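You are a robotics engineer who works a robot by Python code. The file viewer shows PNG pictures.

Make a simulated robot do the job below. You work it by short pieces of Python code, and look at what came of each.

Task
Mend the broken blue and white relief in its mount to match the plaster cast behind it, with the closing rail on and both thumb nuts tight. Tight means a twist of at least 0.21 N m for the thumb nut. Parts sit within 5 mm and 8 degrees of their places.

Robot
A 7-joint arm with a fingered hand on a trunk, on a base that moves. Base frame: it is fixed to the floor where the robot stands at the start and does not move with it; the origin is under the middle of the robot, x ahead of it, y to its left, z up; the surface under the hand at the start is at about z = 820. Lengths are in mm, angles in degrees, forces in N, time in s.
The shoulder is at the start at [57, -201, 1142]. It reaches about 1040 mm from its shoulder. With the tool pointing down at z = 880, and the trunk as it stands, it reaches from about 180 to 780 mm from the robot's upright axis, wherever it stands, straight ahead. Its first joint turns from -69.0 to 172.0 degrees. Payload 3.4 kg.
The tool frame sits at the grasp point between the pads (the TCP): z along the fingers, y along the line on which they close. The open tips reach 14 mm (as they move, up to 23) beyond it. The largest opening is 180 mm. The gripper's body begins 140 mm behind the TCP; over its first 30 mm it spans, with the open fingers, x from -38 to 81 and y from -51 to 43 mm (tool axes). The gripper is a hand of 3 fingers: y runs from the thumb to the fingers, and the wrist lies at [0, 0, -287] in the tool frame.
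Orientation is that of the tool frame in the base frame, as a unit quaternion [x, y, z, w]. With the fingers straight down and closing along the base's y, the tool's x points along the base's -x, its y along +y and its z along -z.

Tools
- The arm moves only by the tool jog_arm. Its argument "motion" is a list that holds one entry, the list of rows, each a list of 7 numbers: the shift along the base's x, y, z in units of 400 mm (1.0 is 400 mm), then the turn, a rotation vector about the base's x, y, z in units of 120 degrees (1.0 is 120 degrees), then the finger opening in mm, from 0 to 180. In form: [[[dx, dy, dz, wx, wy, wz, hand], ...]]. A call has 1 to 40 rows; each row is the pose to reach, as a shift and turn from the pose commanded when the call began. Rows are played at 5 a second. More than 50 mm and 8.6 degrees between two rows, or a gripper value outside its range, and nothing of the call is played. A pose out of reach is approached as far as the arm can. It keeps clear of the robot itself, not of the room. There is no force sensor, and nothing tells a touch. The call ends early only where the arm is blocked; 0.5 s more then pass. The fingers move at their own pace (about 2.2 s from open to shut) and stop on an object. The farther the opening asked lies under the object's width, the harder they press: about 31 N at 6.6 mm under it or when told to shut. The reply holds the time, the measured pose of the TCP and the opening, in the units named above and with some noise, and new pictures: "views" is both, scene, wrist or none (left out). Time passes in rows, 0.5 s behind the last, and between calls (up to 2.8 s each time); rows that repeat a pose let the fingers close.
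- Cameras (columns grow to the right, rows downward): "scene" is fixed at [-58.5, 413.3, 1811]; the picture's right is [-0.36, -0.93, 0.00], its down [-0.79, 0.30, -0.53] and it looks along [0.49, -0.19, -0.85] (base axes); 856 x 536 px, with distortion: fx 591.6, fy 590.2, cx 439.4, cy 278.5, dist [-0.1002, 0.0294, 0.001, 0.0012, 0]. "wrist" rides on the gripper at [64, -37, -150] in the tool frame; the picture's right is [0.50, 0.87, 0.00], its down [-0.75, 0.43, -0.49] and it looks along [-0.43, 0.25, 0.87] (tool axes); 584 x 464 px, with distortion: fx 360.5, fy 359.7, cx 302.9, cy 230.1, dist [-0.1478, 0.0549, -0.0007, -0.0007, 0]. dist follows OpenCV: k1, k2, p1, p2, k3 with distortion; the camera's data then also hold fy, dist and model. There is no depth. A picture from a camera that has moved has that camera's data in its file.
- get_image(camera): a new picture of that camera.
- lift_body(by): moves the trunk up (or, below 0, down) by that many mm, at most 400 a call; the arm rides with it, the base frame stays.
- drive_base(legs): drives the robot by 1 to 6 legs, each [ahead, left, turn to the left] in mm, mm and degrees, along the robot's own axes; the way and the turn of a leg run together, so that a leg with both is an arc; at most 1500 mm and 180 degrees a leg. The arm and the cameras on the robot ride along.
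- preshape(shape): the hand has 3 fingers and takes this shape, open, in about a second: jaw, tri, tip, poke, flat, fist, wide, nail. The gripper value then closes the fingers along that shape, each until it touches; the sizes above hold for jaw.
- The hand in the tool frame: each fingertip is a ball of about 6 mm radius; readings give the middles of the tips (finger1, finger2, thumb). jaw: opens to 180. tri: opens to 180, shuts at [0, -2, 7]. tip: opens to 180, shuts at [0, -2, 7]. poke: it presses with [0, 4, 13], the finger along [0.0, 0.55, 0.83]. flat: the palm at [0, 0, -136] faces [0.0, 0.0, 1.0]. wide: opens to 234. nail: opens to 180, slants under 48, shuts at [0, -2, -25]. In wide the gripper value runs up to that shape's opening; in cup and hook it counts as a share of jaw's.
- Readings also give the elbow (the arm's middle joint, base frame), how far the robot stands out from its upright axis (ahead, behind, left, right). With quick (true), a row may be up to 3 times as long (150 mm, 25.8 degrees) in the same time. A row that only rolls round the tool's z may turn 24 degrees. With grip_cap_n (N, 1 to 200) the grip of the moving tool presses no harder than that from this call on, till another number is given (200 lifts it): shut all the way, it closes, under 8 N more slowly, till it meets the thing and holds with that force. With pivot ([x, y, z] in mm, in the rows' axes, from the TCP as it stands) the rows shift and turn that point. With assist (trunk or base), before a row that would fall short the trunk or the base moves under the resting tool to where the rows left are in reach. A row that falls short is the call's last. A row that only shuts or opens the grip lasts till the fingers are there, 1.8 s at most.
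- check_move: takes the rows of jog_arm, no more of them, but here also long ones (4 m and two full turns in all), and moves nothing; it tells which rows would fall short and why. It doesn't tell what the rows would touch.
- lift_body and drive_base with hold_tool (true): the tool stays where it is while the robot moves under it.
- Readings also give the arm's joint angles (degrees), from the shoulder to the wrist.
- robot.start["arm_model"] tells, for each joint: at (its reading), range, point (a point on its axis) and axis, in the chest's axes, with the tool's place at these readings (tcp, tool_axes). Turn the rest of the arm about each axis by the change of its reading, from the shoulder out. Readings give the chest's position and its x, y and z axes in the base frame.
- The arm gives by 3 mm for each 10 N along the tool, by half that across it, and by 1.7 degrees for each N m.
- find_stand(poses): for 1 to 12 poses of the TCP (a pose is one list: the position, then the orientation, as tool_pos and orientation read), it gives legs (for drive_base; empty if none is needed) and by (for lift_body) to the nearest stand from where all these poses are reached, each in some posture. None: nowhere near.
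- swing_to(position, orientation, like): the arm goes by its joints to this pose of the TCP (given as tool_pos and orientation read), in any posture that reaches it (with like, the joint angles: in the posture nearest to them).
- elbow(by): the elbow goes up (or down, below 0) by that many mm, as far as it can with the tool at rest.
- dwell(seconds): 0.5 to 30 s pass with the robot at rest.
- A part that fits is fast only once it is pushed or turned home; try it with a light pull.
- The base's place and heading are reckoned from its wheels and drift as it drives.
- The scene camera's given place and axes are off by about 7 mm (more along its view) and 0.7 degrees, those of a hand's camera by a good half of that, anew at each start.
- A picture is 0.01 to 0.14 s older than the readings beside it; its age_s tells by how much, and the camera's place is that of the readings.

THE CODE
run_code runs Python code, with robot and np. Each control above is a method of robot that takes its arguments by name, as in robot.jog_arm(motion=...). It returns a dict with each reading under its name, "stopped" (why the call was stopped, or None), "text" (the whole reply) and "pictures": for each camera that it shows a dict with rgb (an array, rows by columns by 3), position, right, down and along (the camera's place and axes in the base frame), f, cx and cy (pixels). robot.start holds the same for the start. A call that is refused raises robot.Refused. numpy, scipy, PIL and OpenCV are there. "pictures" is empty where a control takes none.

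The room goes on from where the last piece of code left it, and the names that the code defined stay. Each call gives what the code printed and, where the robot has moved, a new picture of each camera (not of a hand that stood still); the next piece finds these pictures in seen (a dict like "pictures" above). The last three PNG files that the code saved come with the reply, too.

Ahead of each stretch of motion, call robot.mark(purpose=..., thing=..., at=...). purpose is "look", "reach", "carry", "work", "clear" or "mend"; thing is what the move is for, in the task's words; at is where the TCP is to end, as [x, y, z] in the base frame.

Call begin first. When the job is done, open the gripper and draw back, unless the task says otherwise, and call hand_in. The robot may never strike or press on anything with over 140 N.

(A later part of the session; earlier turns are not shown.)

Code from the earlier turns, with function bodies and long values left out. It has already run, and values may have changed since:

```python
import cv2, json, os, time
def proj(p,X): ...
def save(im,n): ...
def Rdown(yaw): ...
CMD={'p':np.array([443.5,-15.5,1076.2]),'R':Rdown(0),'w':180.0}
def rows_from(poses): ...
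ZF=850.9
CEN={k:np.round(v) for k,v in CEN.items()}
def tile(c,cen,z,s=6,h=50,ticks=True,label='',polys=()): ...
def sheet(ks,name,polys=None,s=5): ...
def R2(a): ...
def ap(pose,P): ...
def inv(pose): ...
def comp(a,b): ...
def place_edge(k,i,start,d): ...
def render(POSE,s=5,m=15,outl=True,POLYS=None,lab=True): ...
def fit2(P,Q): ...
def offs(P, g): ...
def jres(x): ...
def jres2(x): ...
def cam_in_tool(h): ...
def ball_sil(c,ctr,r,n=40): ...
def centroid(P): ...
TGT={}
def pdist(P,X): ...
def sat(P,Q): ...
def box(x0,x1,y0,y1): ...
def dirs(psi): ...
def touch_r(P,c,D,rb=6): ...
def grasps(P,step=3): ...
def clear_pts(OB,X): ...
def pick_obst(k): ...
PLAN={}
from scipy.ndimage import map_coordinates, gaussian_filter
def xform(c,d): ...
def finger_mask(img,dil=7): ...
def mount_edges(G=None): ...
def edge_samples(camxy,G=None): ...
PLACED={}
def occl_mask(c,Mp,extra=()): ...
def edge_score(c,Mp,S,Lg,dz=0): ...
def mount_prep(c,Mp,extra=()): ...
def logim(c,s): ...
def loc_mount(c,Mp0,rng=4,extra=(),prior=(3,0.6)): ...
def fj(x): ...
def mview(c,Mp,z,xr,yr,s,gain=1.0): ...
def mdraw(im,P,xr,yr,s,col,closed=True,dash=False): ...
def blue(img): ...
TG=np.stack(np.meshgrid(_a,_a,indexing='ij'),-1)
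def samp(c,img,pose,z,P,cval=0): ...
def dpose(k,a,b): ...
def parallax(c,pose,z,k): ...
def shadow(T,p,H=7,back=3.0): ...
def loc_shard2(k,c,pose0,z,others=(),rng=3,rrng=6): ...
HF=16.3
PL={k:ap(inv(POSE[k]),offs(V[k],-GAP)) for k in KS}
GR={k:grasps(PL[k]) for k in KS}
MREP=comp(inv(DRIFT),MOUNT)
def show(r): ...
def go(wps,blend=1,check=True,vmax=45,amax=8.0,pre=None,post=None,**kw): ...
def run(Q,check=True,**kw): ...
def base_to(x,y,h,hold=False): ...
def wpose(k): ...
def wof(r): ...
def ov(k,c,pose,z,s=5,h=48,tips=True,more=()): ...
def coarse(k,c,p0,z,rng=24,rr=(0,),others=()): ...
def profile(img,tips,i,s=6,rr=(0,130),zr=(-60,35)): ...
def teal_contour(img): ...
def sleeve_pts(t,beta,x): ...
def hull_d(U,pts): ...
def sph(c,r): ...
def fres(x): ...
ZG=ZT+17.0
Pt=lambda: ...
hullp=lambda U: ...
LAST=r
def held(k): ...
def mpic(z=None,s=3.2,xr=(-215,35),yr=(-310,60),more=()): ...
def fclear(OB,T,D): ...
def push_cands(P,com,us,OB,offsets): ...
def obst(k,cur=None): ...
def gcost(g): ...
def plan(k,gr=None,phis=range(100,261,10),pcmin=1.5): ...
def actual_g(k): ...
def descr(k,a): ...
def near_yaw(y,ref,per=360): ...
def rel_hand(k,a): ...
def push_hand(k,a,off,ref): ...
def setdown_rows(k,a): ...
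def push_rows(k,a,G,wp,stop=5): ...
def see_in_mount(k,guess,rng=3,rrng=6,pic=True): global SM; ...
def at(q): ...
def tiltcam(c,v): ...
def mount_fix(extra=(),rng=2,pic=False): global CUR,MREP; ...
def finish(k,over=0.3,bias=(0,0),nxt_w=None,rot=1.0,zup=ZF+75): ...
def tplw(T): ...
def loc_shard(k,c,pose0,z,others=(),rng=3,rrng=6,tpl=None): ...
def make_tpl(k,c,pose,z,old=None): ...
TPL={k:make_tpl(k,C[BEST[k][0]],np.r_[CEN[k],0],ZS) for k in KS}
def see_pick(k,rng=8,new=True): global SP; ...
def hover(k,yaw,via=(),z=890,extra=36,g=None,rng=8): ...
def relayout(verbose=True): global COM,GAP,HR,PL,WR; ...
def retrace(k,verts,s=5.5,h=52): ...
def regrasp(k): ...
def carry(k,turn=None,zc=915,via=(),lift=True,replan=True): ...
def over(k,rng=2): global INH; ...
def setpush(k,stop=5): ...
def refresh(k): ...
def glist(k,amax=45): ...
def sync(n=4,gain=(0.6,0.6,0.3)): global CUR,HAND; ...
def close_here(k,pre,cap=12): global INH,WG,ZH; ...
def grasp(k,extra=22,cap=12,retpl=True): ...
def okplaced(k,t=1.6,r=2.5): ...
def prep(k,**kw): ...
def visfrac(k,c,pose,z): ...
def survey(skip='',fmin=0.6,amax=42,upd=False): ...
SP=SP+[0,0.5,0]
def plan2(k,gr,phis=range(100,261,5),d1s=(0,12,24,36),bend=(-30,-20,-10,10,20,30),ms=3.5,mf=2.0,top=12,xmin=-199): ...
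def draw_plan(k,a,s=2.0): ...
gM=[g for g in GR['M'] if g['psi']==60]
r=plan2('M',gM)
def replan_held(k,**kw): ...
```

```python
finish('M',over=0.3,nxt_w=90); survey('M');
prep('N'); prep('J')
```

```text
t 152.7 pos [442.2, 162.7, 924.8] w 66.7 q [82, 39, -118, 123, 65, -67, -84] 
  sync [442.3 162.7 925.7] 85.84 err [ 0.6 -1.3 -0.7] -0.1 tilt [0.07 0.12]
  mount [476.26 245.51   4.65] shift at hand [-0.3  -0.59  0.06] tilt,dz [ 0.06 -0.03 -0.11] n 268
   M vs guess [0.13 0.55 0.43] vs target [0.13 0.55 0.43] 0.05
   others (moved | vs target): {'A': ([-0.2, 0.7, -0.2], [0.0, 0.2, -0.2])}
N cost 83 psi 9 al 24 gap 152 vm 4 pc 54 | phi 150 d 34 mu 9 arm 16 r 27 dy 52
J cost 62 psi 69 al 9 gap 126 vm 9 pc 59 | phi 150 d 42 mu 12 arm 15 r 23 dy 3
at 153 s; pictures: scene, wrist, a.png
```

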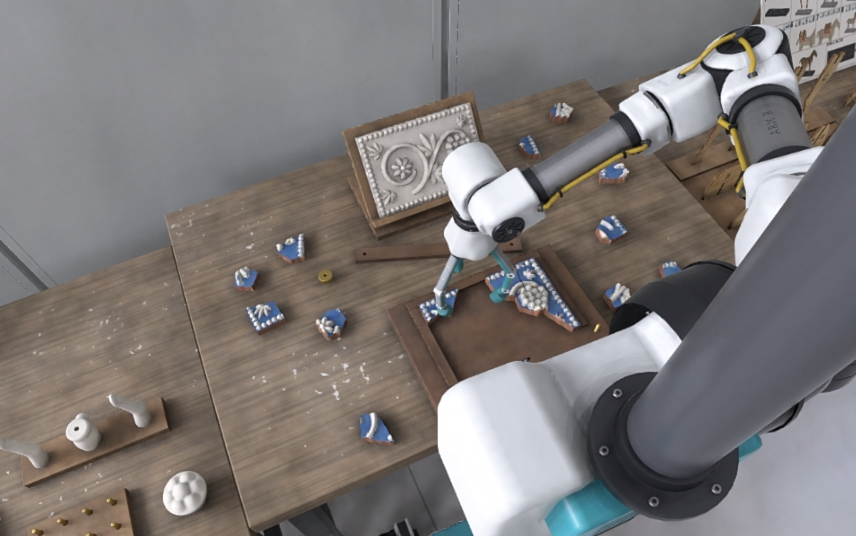

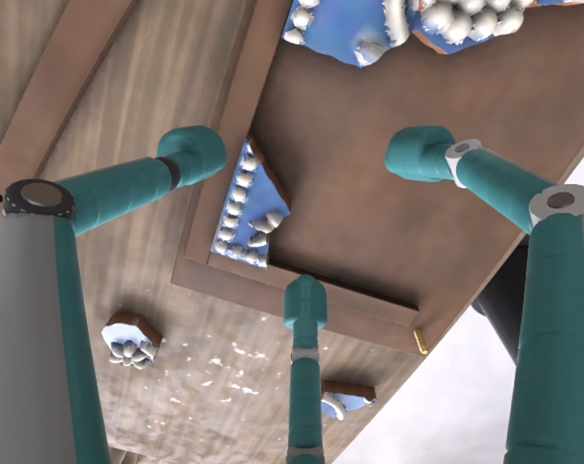

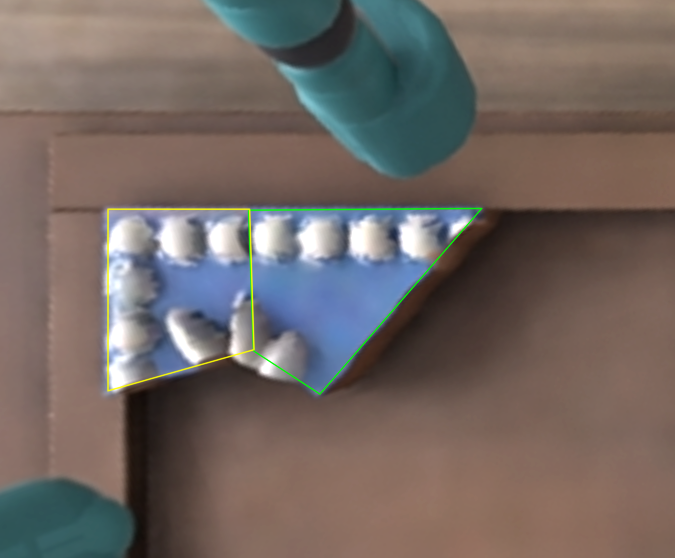

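```python
PLACED['A']=TGT['A']+[0.1,0,0]
def refind(extra=()):
    """after a base move: coarse match of the placed shards, then the rails"""
    global MREP
    c=CUR; Bs=gaussian_filter(blue(c['rgb']),2.0); bad=finger_mask(c['rgb'],3).astype(np.float32)
    for k,p,z in extra:
        P=ap(p,offs(PL[k],3)); X=np.vstack([np.c_[P,np.full(len(P),z+h)] for h in (0,24)]); cv2.fillConvexPoly(bad,cv2.convexHull(proj(c,X).astype(np.int32)),1)
    pts=[];val=[]
    for j,p in PLACED.items():
        T=TPL[j]; m=np.zeros_like(T['v']); m[::7,::7]=True; m&=(T['d']<6); P=ap(p,TG[m]); keep=np.ones(len(P),bool)
        for i,q in PLACED.items():
            if i!=j: keep&=pdist(ap(q,PL[i]),P)[0]>0
        pts.append(P[keep]); val.append(gaussian_filter(T['b'],3)[m][keep])
    P=np.vstack(pts); val=np.concatenate(val); d=np.c_[ap(MREP,P),np.full(len(P),ZF+HF)]-c['position']; ok=(d@c['along']>0.65*np.linalg.norm(d,axis=1))&(-d[:,2]>0.6*np.linalg.norm(d,axis=1)); P=P[ok]; val=val[ok]
    ctr=P.mean(0); cw=ap(MREP,ctr); best=[]
    for t in (-2,-1,0,1,2):
        for x in range(-26,27,2):
            for y in range(-26,27,2):
                th=MREP[2]+t; p=np.r_[cw+[x,y]-R2(th)@ctr,th]; e=(samp(c,Bs,p,ZF+HF,P)-val)**2; bd=samp(c,bad,p,ZF+HF,P,1)>0.1
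                best.append((np.where(bd,0.13,e).mean(),x,y,t,*p))
    b=min(best); print('  coarse',np.round(b[:4],3),len(P)); MREP=np.array(b[4:]); loc=loc_mount(CUR,MREP,rng=3,extra=extra); MREP=loc
    return mount_fix(extra,pic=True)
p=wpose('N'); robot.mark(purpose='reach',thing='shard of the relief',at=at(np.r_[ap(p,PLAN['N']['g']['c']),ZG]))
base_to(70,-90,45); sync(); save(refind(),'a.png'); survey();
```

```text
t 155.9 pos [445.7, 138.0, 926.2] w 89.5 q [82, 39, -118, 123, 65, -67, -84] 
base [76.6, -89.2, 44.8] [511.0, 280.0, 266.0, 504.0]
  sync [445.7 138.3 925.8] 129.67 err [ 0.6 -2.2  0.3] -0.1 tilt [ 0.1  -0.24]
  coarse [ 0.068  2.    -6.    -1.   ] 3596
  mount [481.35 239.32   3.97] shift at hand [0.21 0.47 0.07] tilt,dz [ 0.18 -0.13 -0.05] n 351
   others (moved | vs target): {'I': ([-0.4, -0.4, 0.1], [0.2, -1.0, -0.1]), 'F': ([-0.3, -0.9, -0.1], [0.2, 0.4, 0.8])}
at 156 s; pictures: scene, wrist, a.png
```

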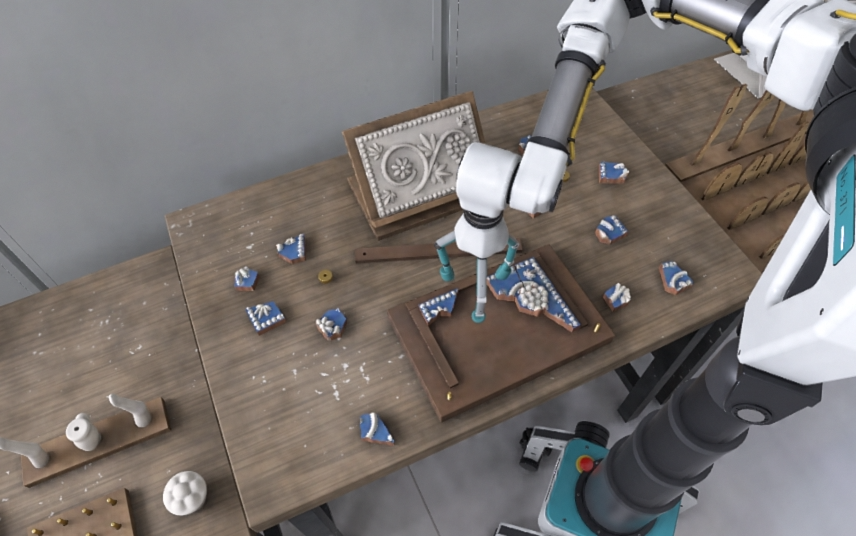

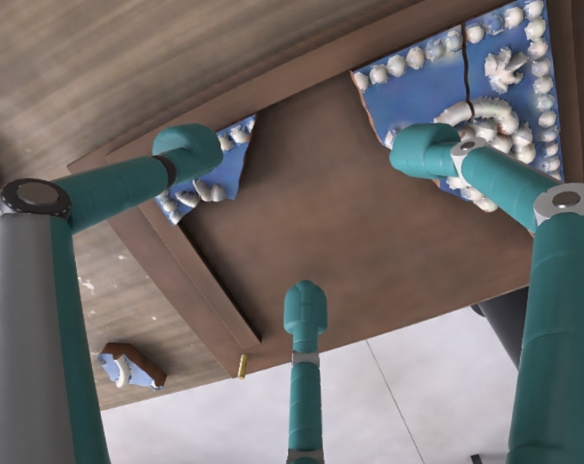

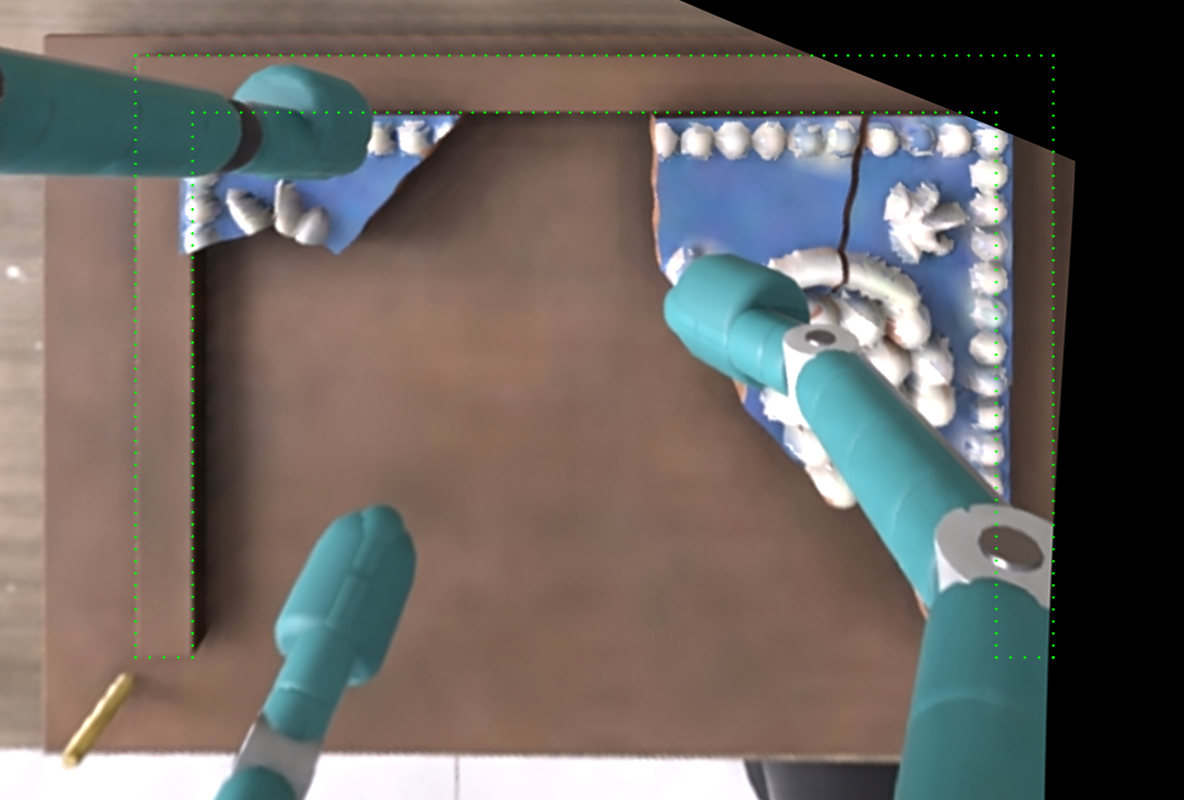

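```python
hover('N',9);
```

```text
t 160.8 pos [668.3, -305.1, 889.9] w 91.2 q [72, 98, -116, 116, 70, -50, -29] 
  sync [ 667.7 -304.8  889.8] 8.07 err [-1.3 -1.7 -0.7] 0.1 tilt [-0.15 -0.04]
  shard off by [-1.06 -2.57  0.02] 0.07
at 161 s; pictures: scene, wrist, a.png
```

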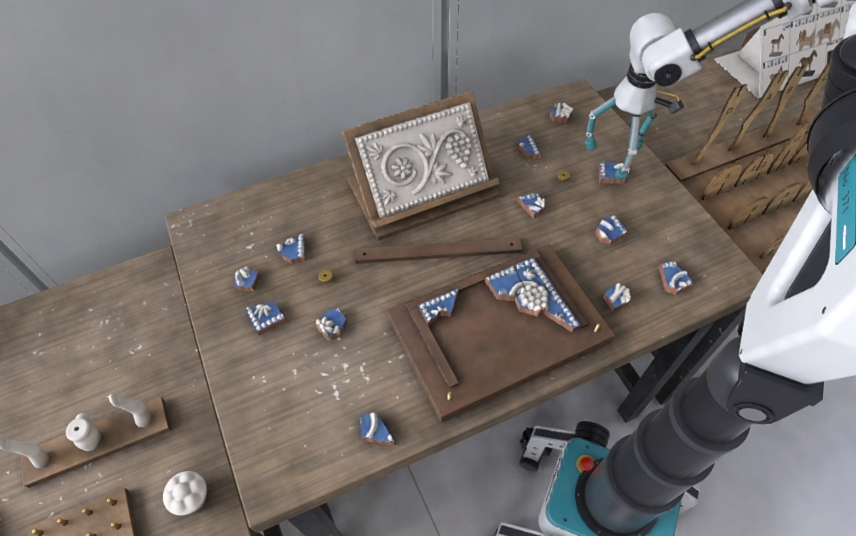

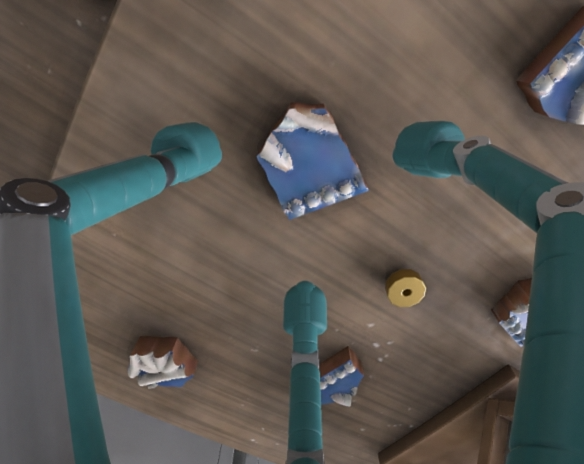

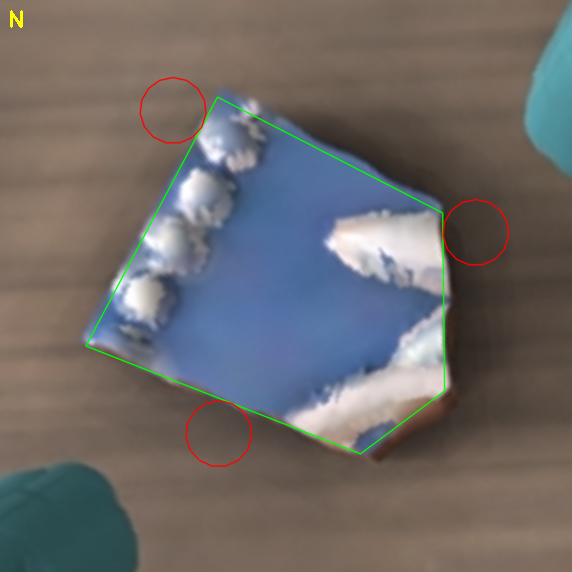

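```python
SP=SP+[0.4,0,0]
if grasp('N'): os.replace('a.png','b.png'); carry('N',turn=-58)
```

```text
t 163.9 pos [667.3, -305.5, 839.9] w 52.4 q [68, 92, -120, 110, 67, -42, -26] 
  sync [ 667.4 -306.1  839.6] 8.08 err [-0.7  0.5 -0.2] 0.0 tilt [-0.16 -0.04]
  tips [[28.1, 17.0, 7.6], [-28.1, 16.2, 6.9], [0.4, -30.4, 6.5]] expected w 56.5
  moved by [-0.07  1.28 -0.62] 0.03
N cost 55 psi 10 al 0 gap 0 vm 9 pc 0 | phi 155 d 34 mu 10 arm 17 r 27 dy 51
   way [[-31.0, 14.0]]
t 167.3 pos [432.2, 125.5, 902.8] w 52.9 q [69, 41, -108, 124, 58, -74, 94] 
  sync [431.6 125.5 901.3] -49.54 err [ 0.3 -0.4  1.5] -0.1 tilt [0.03 0.27]
  mount [480.6  236.49   3.65] shift at hand [-1.38 -2.55 -0.33] tilt,dz [ 0.13 -0.03 -0.09] n 246
  in hand [-0.45 -0.29 -0.38] 0.06 52.9
at 167 s; pictures: scene, wrist, b.png, a.png
```

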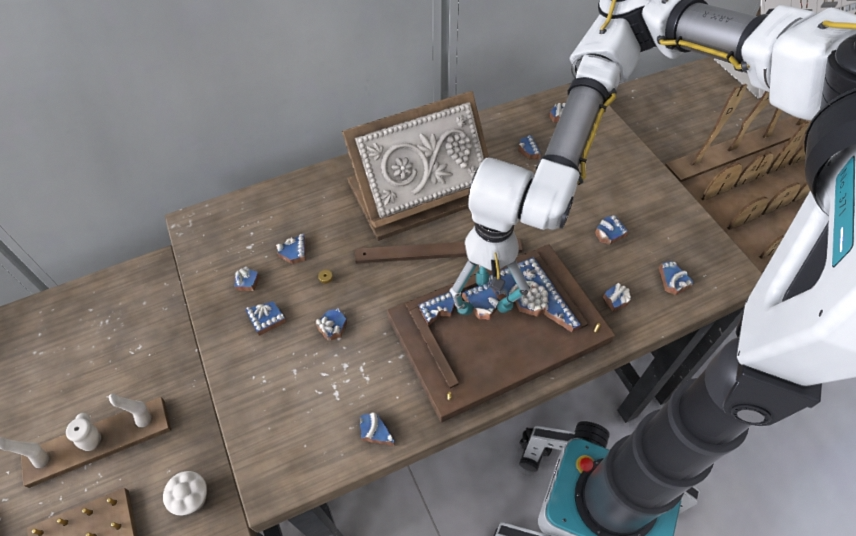

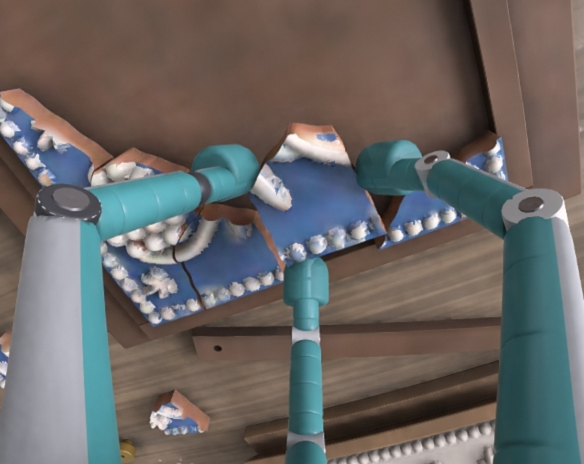

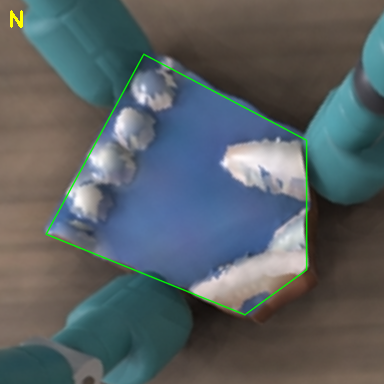

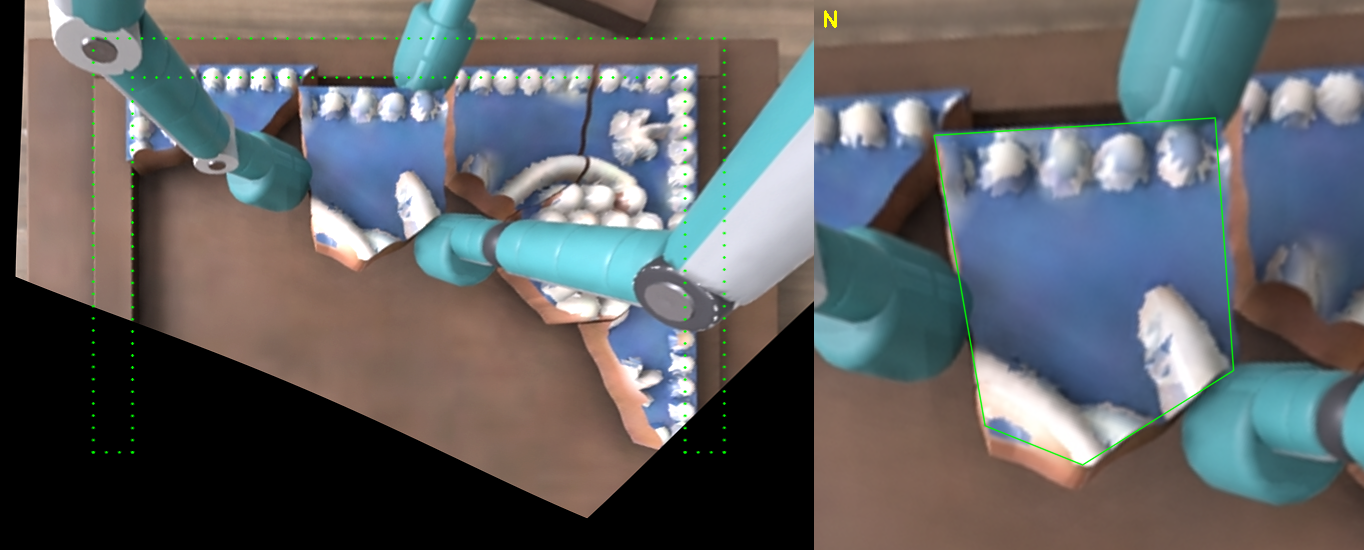

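```python
setpush('N',stop=6); survey('N');
```

```text
t 170.2 pos [430.4, 124.4, 868.0] w 63.0 q [66, 40, -109, 120, 55, -72, 93] 
t 174.6 pos [422.6, 133.1, 868.6] w 41.5 q [73, 37, -117, 119, 57, -67, 47] 
  sync [422.  132.4 868.3] 1.21 err [0.3 0.8 0.7] 0.1 tilt [-0.06 -0.09]
  mount [481.97 236.8    3.64] shift at hand [ 1.35  0.32 -0.01] tilt,dz [0.08 0.01 0.05] n 219
   N vs guess [-0.12  0.66  1.  ] vs target [-5.56  3.2   1.  ] 0.06
   others (moved | vs target): {'G': ([0.5, -0.5, -0.3], [1.0, -0.0, 1.4])}
at 175 s; pictures: scene, wrist, a.png
```

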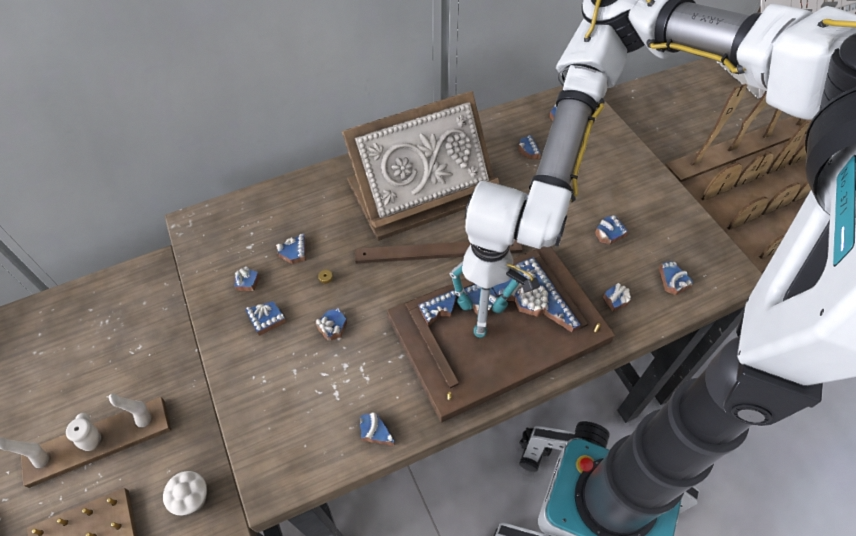

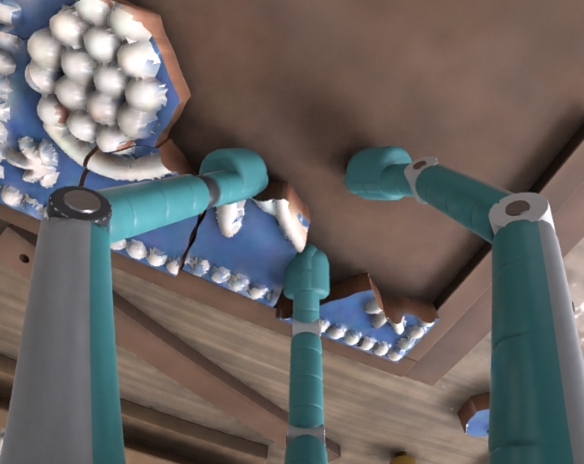

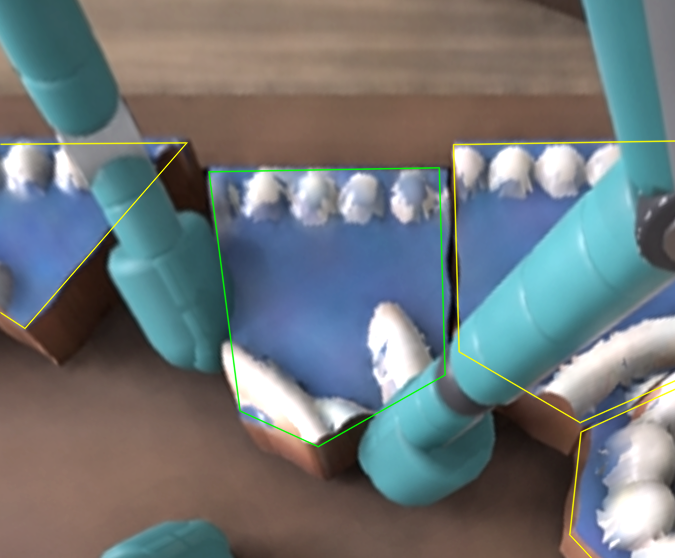

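```python
finish('N',over=0.2,bias=(0.2,0.4),nxt_w=80); survey('N',upd=True); os.replace('a.png','b.png')
glist('J',20)
b=np.array(LAST['robot x, y, heading']); xy=ap(wpose('J'),PLAN['J']['g']['c']); print(xy,ap(inv(b),xy))
for y in (-51,69):
    print(y,robot.check_move(motion=[rows_from([(np.array([600,-200,925.]),Rdown((y+CMD['yaw'])/2),80),(np.r_[xy,890],Rdown(y),80),(np.r_[xy,839],Rdown(y),80)])])['text'][:250])
```

```text
t 177.1 pos [422.6, 132.6, 925.6] w 79.7 q [78, 39, -114, 126, 62, -71, 48] 
  sync [421.9 132.7 925.9] 0.26 err [ 0.2 -0.5 -0. ] 0.1 tilt [-0.17 -0.01]
  mount [482.21 237.72   3.78] shift at hand [0.49 0.77 0.14] tilt,dz [ 0.04  0.01 -0.04] n 277
   N vs guess [0.31 0.51 1.22] vs target [0.31 0.51 1.22] 0.06
   others (moved | vs target): {'A': ([0.4, -0.1, 0.4], [0.5, -0.1, 0.4]), 'I': ([-0.3, -0.3, -0.1], [0.2, -0.9, -0.3]), 'G': ([-0.6, -0.9, -0.5], [-0.1, -0.4, 1.2]), 'M': ([0.1, -0.6, 0.1], [0.2, -0.0, 0.6])}
J [(0, 19, 133, 5, 74), (3, 16, 133, 7, 76), (6, 13, 133, 8, 78), (9, 10, 133, 10, 80), (12, 7, 133, 9, 82), (15, 10, 133, 7, 84), (18, 13, 133, 6, 86), (21, 16, 133, 5, 89), (24, 19, 133, 3, 91), (39, 11, 142, 0, 79), (54, 18, 126, 5, 68), (57, 15, 126, 7, 66), (60, 12, 126, 9, 64), (63, 9, 126, 10, 62), (66, 6, 126, 11, 61), (69, 9, 126, 9, 59), (72, 12, 126, 7, 58), (75, 15, 126, 6, 57), (78, 18, 126, 4, 56), (108, 19, 123, 0, 66)]
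[ 881.58618034 -291.08607997] [ 429.0107428  -710.82656009]
-51 every row is in reach
fingertips at the last pose, as now bent (base frame): [[875.0, -245.0, 831.0], [925.0, -308.0, 831.0], [845.0, -320.0, 831.0]]
69 every row is in reach
fingertips at the last pose, as now bent (base frame): [[846.0, -320.0, 831.0], [875.0, -245.0, 831.0], [926.0, -308.0, 831.0]]
at 177 s; pictures: scene, wrist, b.png
```

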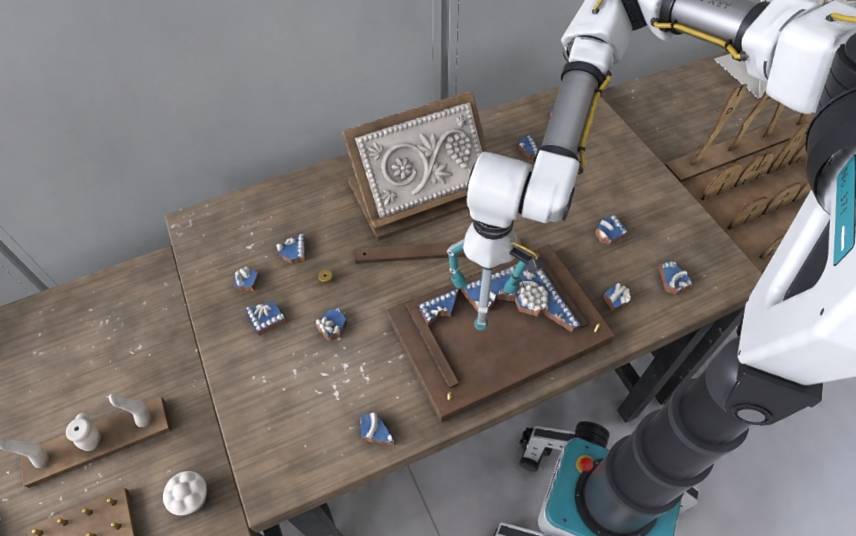

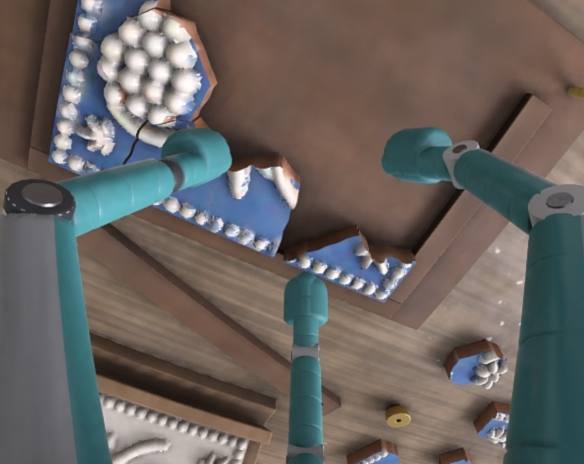

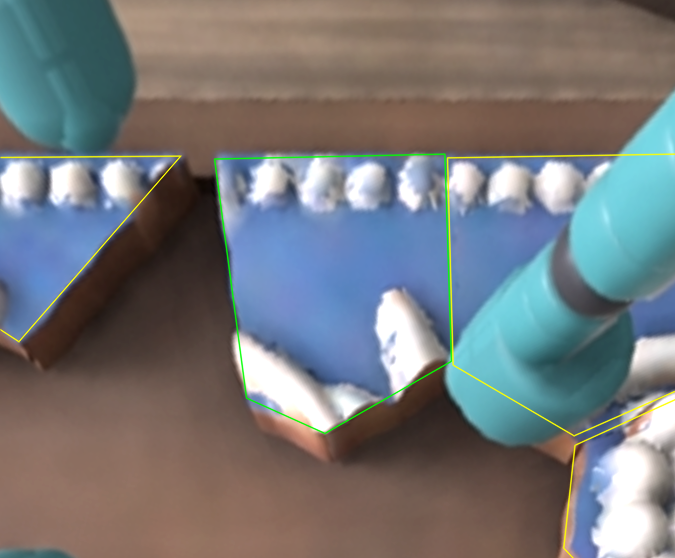

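```python
PLAN['J']['g']=[g for g in GR['J'] if g['psi']==66][0]
hover('J',-54,via=[(np.array([620,-190,925.]),-30,None),(np.array([840,-280,915.]),-50,None)],rng=10);
```

```text
t 181.9 pos [884.2, -291.3, 889.0] w 83.2 q [73, 72, -110, 65, 101, -56, 0] 
  sync [ 882.3 -291.6  889.7] -55.18 err [ 1.  -0.6 -0.9] -0.0 tilt [-0.3  -0.28]
  shard off by [ 0.02 -1.62 -0.37] 0.03
at 182 s; pictures: scene, wrist, a.png
```

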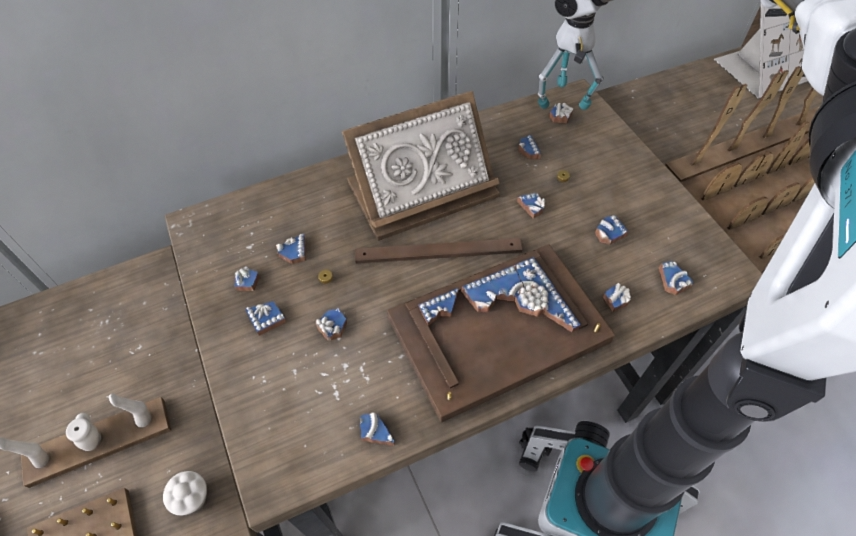

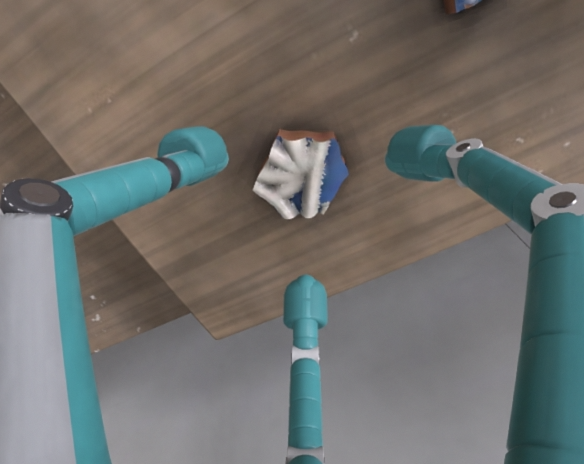

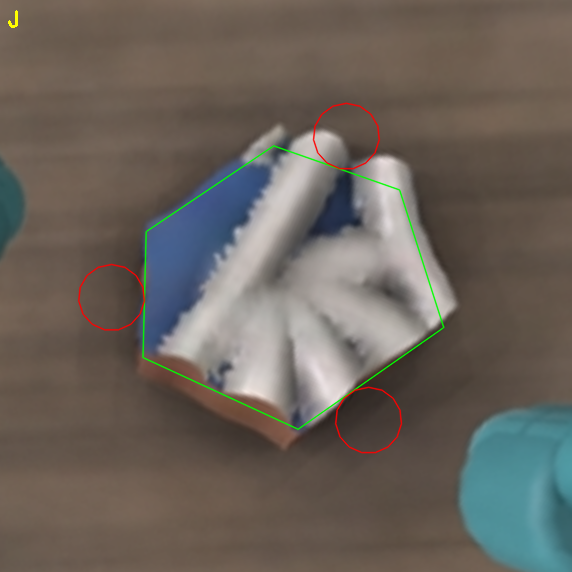

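```python
SP=SP+[0.8,0.2,0]
if grasp('J'):
    os.replace('a.png','b.png'); carry('J',turn=177,via=[(np.array([620,-180,918.]),CMD['yaw']+80)])
```

```text
t 184.9 pos [881.5, -293.0, 838.8] w 44.6 q [66, 67, -108, 57, 106, -51, -4] 
  sync [ 882.  -292.9  839.2] -55.49 err [-0.9 -0.4 -1.2] 0.1 tilt [0.05 0.04]
  tips [[25.0, 14.4, 7.7], [-24.3, 13.6, 7.3], [0.4, -27.1, 7.1]] expected w 47.8
  moved by [-0.16  0.65  0.11] 0.02
J cost 59 psi -54 al 0 gap 0 vm 9 pc 0 | phi 150 d 44 mu 11 arm 16 r 24 dy 6
   way [[-38.0, 22.0]]
t 191.0 pos [379.5, 108.8, 900.3] w 44.6 q [76, 37, -120, 129, 55, -69, -65] 
  sync [379.1 107.9 900.7] 121.62 err [0.9 1.  0.4] -0.2 tilt [-0.22  0.12]
  mount [480.72 237.67   4.05] shift at hand [-0.87 -0.55  0.28] tilt,dz [ 0.06 -0.02  0.08] n 260
  in hand [0.46 0.11 0.11] 0.02 44.6
at 191 s; pictures: scene, wrist, b.png, a.png
```

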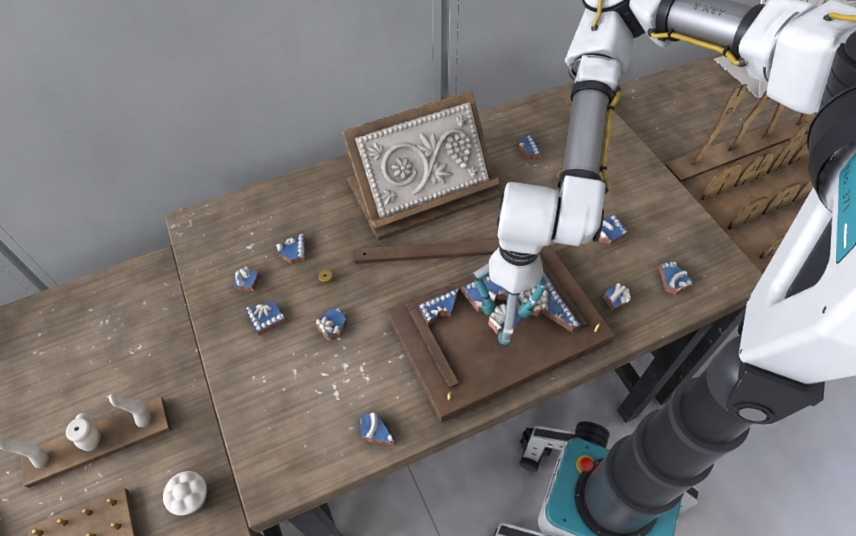

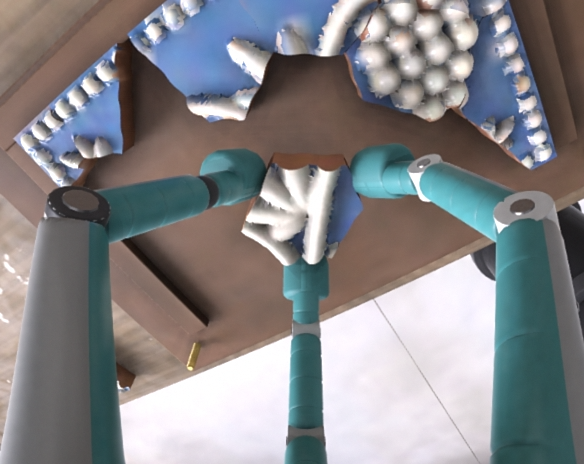

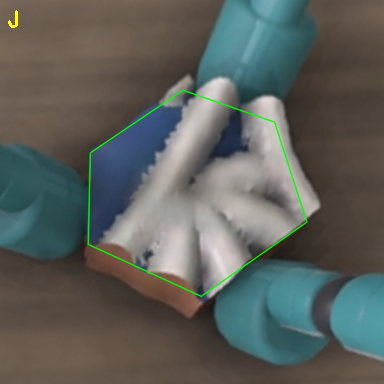

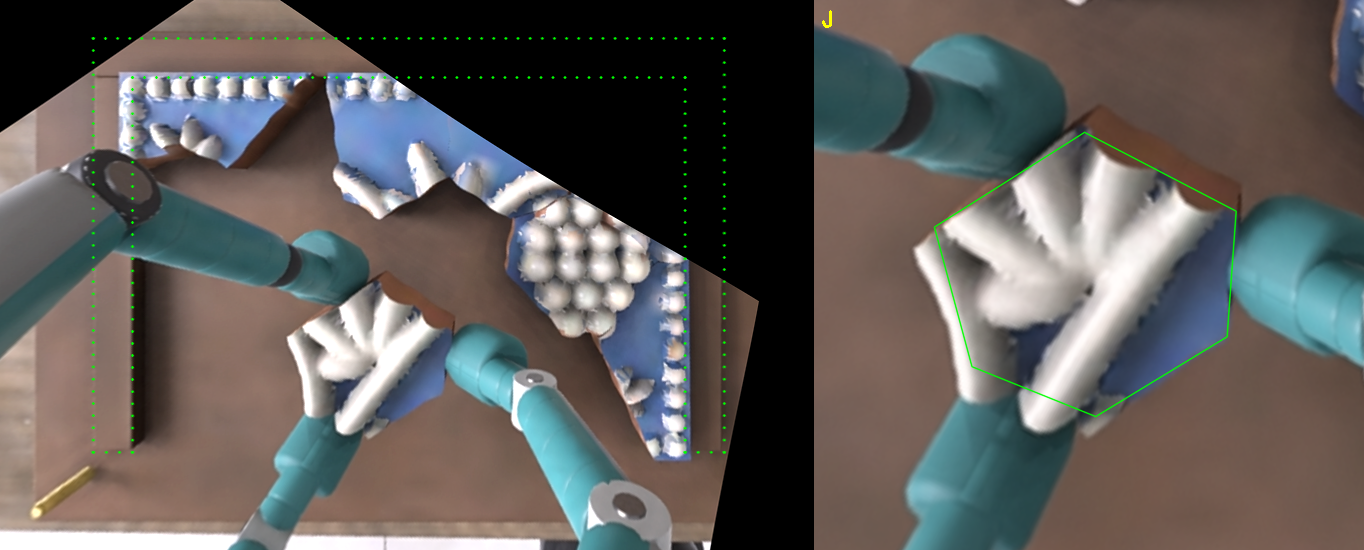

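```python
setpush('J',stop=7); survey('J');
```

```text
t 193.5 pos [377.1, 105.9, 867.4] w 54.6 q [72, 36, -122, 125, 51, -67, -65] 
t 197.2 pos [380.4, 104.9, 868.5] w 36.3 q [73, 36, -122, 125, 51, -66, -72] 
  sync [380.1 105.2 868.2] 128.23 err [-0.1 -0.5  0.3] -0.1 tilt [-0.12  0.06]
  mount [480.98 237.63   3.75] shift at hand [-0.43  0.5  -0.3 ] tilt,dz [ 0.03 -0.06  0.03] n 166
   J vs guess [ 0.95 -1.98 -0.55] vs target [-5.11  1.52 -0.55] 0.04
   others (moved | vs target): {'P': ([-0.2, -0.3, 0.2], [0.5, -0.4, 0.6]), 'G': ([0.6, 1.1, 1.0], [0.5, 0.7, 2.2]), 'M': ([0.5, 0.8, -0.1], [0.8, 0.8, 0.4]), 'N': ([0.3, 0.6, 1.3], [0.6, 1.1, 2.5])}
at 197 s; pictures: scene, wrist, a.png
```

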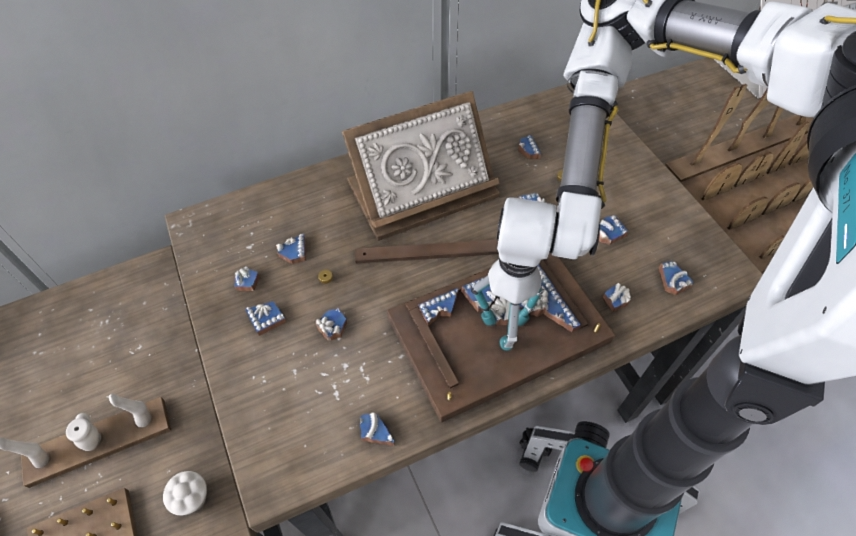

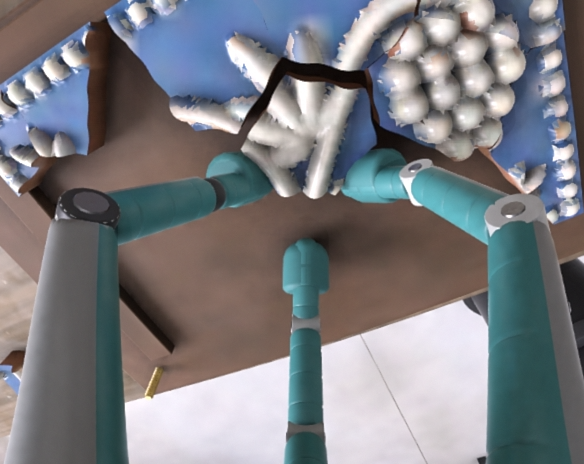

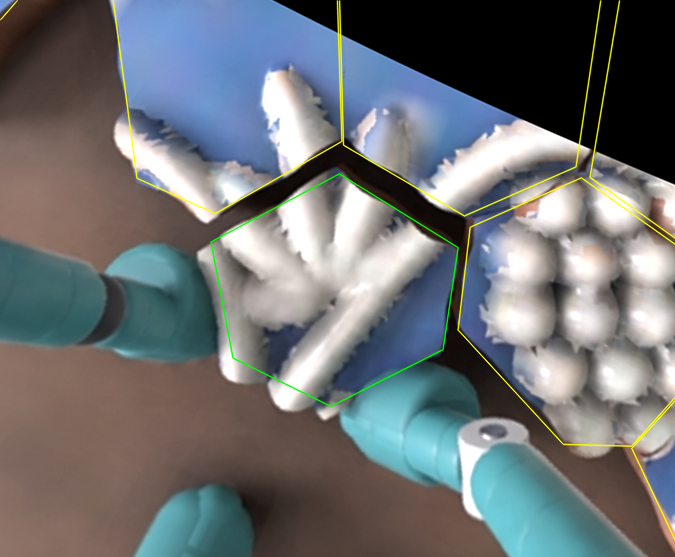

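```python
finish('J',over=0.0,bias=(0.8,0.5),nxt_w=80); survey('J',upd=True); os.replace('a.png','b.png')
def prep2(k,n=4,amax=30,**kw):
    refresh(k); POB=pick_obst(k); gs=[g for g in GR[k] if g['vm']>3 and g['al']<amax]
    for g in gs: g['pc']=min(clear_pts(POB,CEN[k]+g['c']+dirs(g['psi'])*(g['r']+x)).min()-11.7 for x in (7,20))
    gs=sorted([g for g in gs if g['pc']>1],key=gcost); sel=[]
    for g in gs:
        if all(abs((g['psi']-h['psi']+60)%120-60)>8 for h in sel) and len(sel)<n: sel.append(g)
    out=[]
    for g in sel:
        r=plan2(k,[g],top=6,**kw)
        if r: out.append(r[0]); descr(k,r[0]); print('    way',np.round(r[0]['way']).tolist())
    out.sort(key=lambda a:a['cost']); PLAN[k]=out[0]; return out
o_=prep2('H'); save(np.hstack([draw_plan('H',a,1.6) for a in o_[:2]]),'a.png')
```

```text
t 199.7 pos [379.7, 108.1, 925.4] w 78.8 q [79, 37, -120, 131, 57, -70, -72] 
  sync [379.7 107.8 925.6] 128.79 err [ 0.1  0.8 -0.9] 0.0 tilt [-0.17  0.14]
  mount [480.95 237.66   3.74] shift at hand [-0.07  0.05 -0.01] tilt,dz [ 0.03 -0.07 -0.14] n 266
   J vs guess [ 0.05  0.31 -2.13] vs target [ 0.05  0.31 -2.13] 0.05
   others (moved | vs target): {'A': ([0.2, 0.2, -0.5], [0.7, 0.1, -0.1]), 'P': ([0.3, -0.4, 0.1], [1.0, -0.6, 0.6]), 'G': ([0.3, 0.7, 0.3], [0.2, 0.4, 1.5]), 'M': ([0.4, 0.6, -0.1], [0.6, 0.5, 0.5]), 'N': ([0.3, 0.5, 0.9], [0.6, 1.0, 2.1])}
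H cost 100 psi 24 al 25 gap 156 vm 13 pc 57 | phi 155 d 52 mu 18 arm 9 r 17 dy -19
    way [[-47.0, 22.0]]
H cost 96 psi 111 al 20 gap 132 vm 4 pc 56 | phi 155 d 44 mu 18 arm 9 r 17 dy 14
    way [[-40.0, 19.0]]
at 200 s; pictures: scene, wrist, b.png, a.png
```

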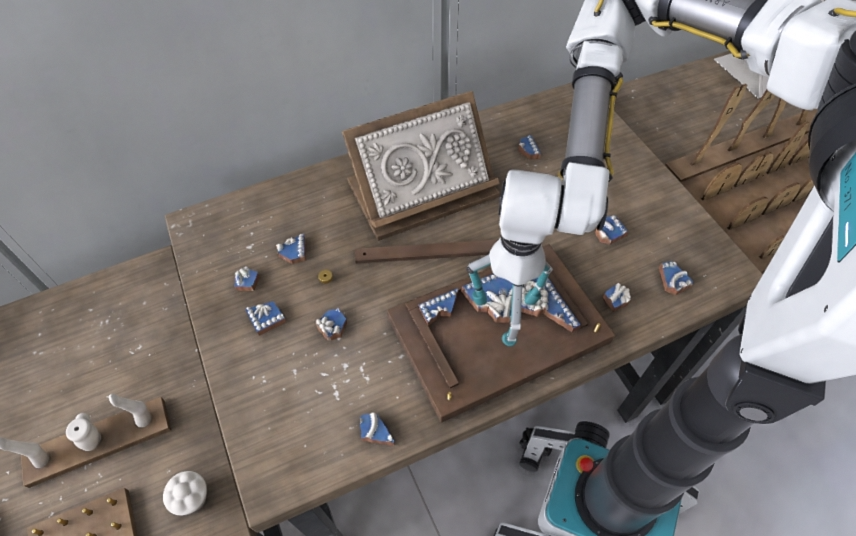

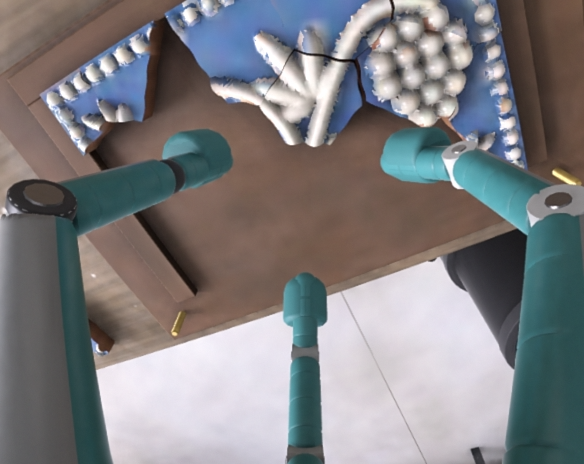

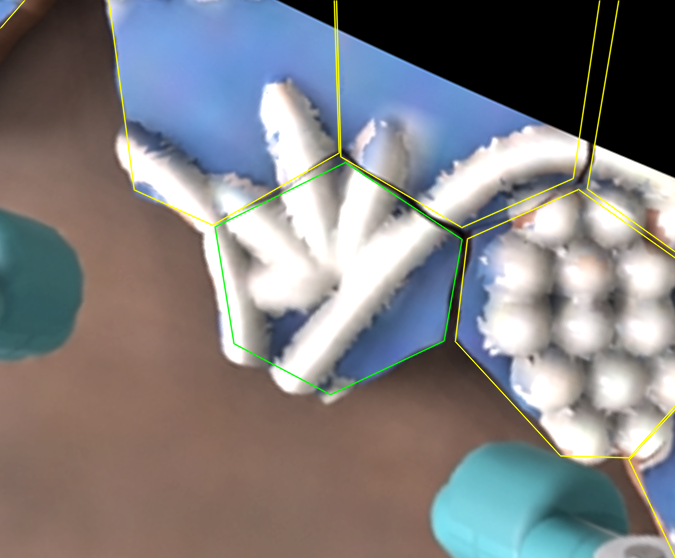

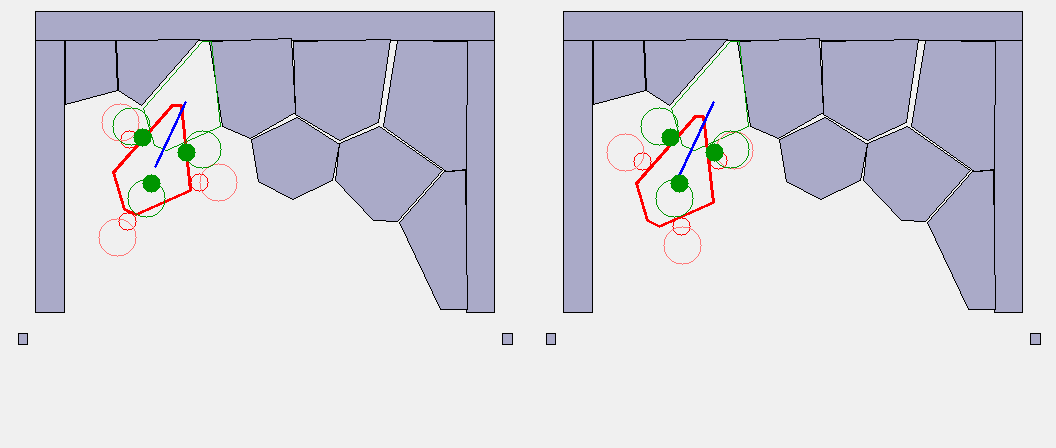

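```python
PLAN['H']=[a for a in o_ if a['g']['psi']==24][0]
hover('H',24);
```

```text
t 203.3 pos [296.4, 392.7, 891.2] w 79.3 q [65, -3, -98, 76, 67, -78, 16] 
  sync [296.4 392.7 890.3] 22.83 err [-1.2  0.3  0.9] 0.1 tilt [-0.34  0.05]
  shard off by [-0.04  0.22  0.01] 0.05
at 203 s; pictures: scene, wrist, a.png
```

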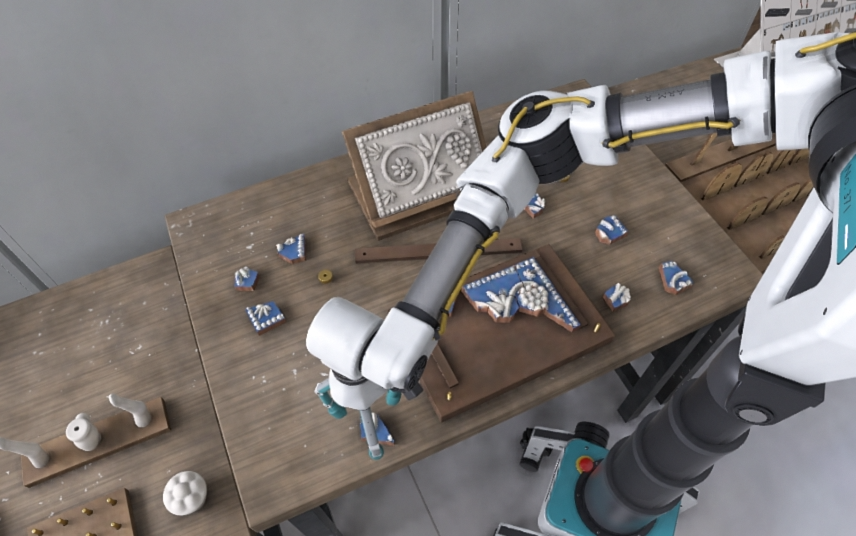

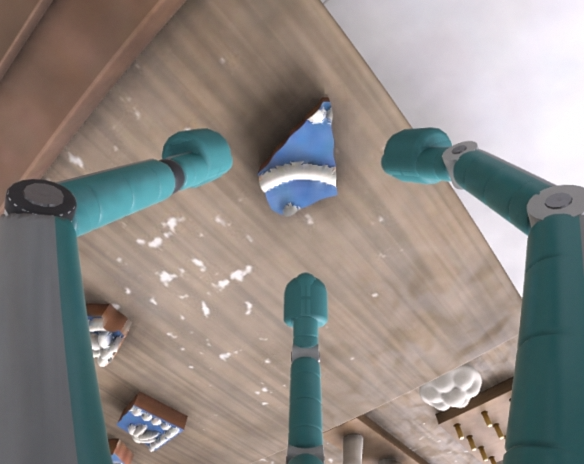

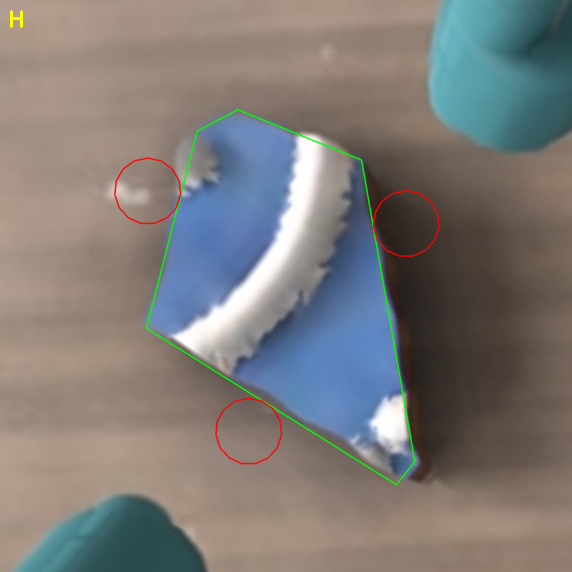

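```python
if grasp('H'): carry('H',turn=132)
```

```text
t 206.5 pos [297.1, 391.4, 838.6] w 38.5 q [61, -6, -101, 69, 64, -74, 13] 
  sync [296.8 391.6 839.4] 22.85 err [-0.4 -1.9 -0.7] 0.1 tilt [ 0.09 -0.09]
  tips [[20.2, 11.3, 7.1], [-21.0, 14.4, 8.0], [-0.1, -25.1, 6.9]] expected w 42.7
  moved by [ 0.48 -0.57  0.65] 0.04
H cost 79 psi 23 al 0 gap 0 vm 9 pc 0 | phi 155 d 52 mu 18 arm 9 r 17 dy -19
   way [[-47.0, 22.0]]
t 210.6 pos [397.9, 177.2, 901.8] w 38.9 q [80, 29, -120, 118, 64, -65, -102] 
  sync [397.6 177.  900.9] 154.29 err [1.6 0.7 0.8] -0.2 tilt [-0.25  0.23]
  mount [480.55 237.95   3.72] shift at hand [-0.42  0.32 -0.02] tilt,dz [ 0.01 -0.13  0.09] n 179
  in hand [0.18 1.18 0.42] 0.04 38.9
at 211 s; pictures: scene, wrist, a.png
```

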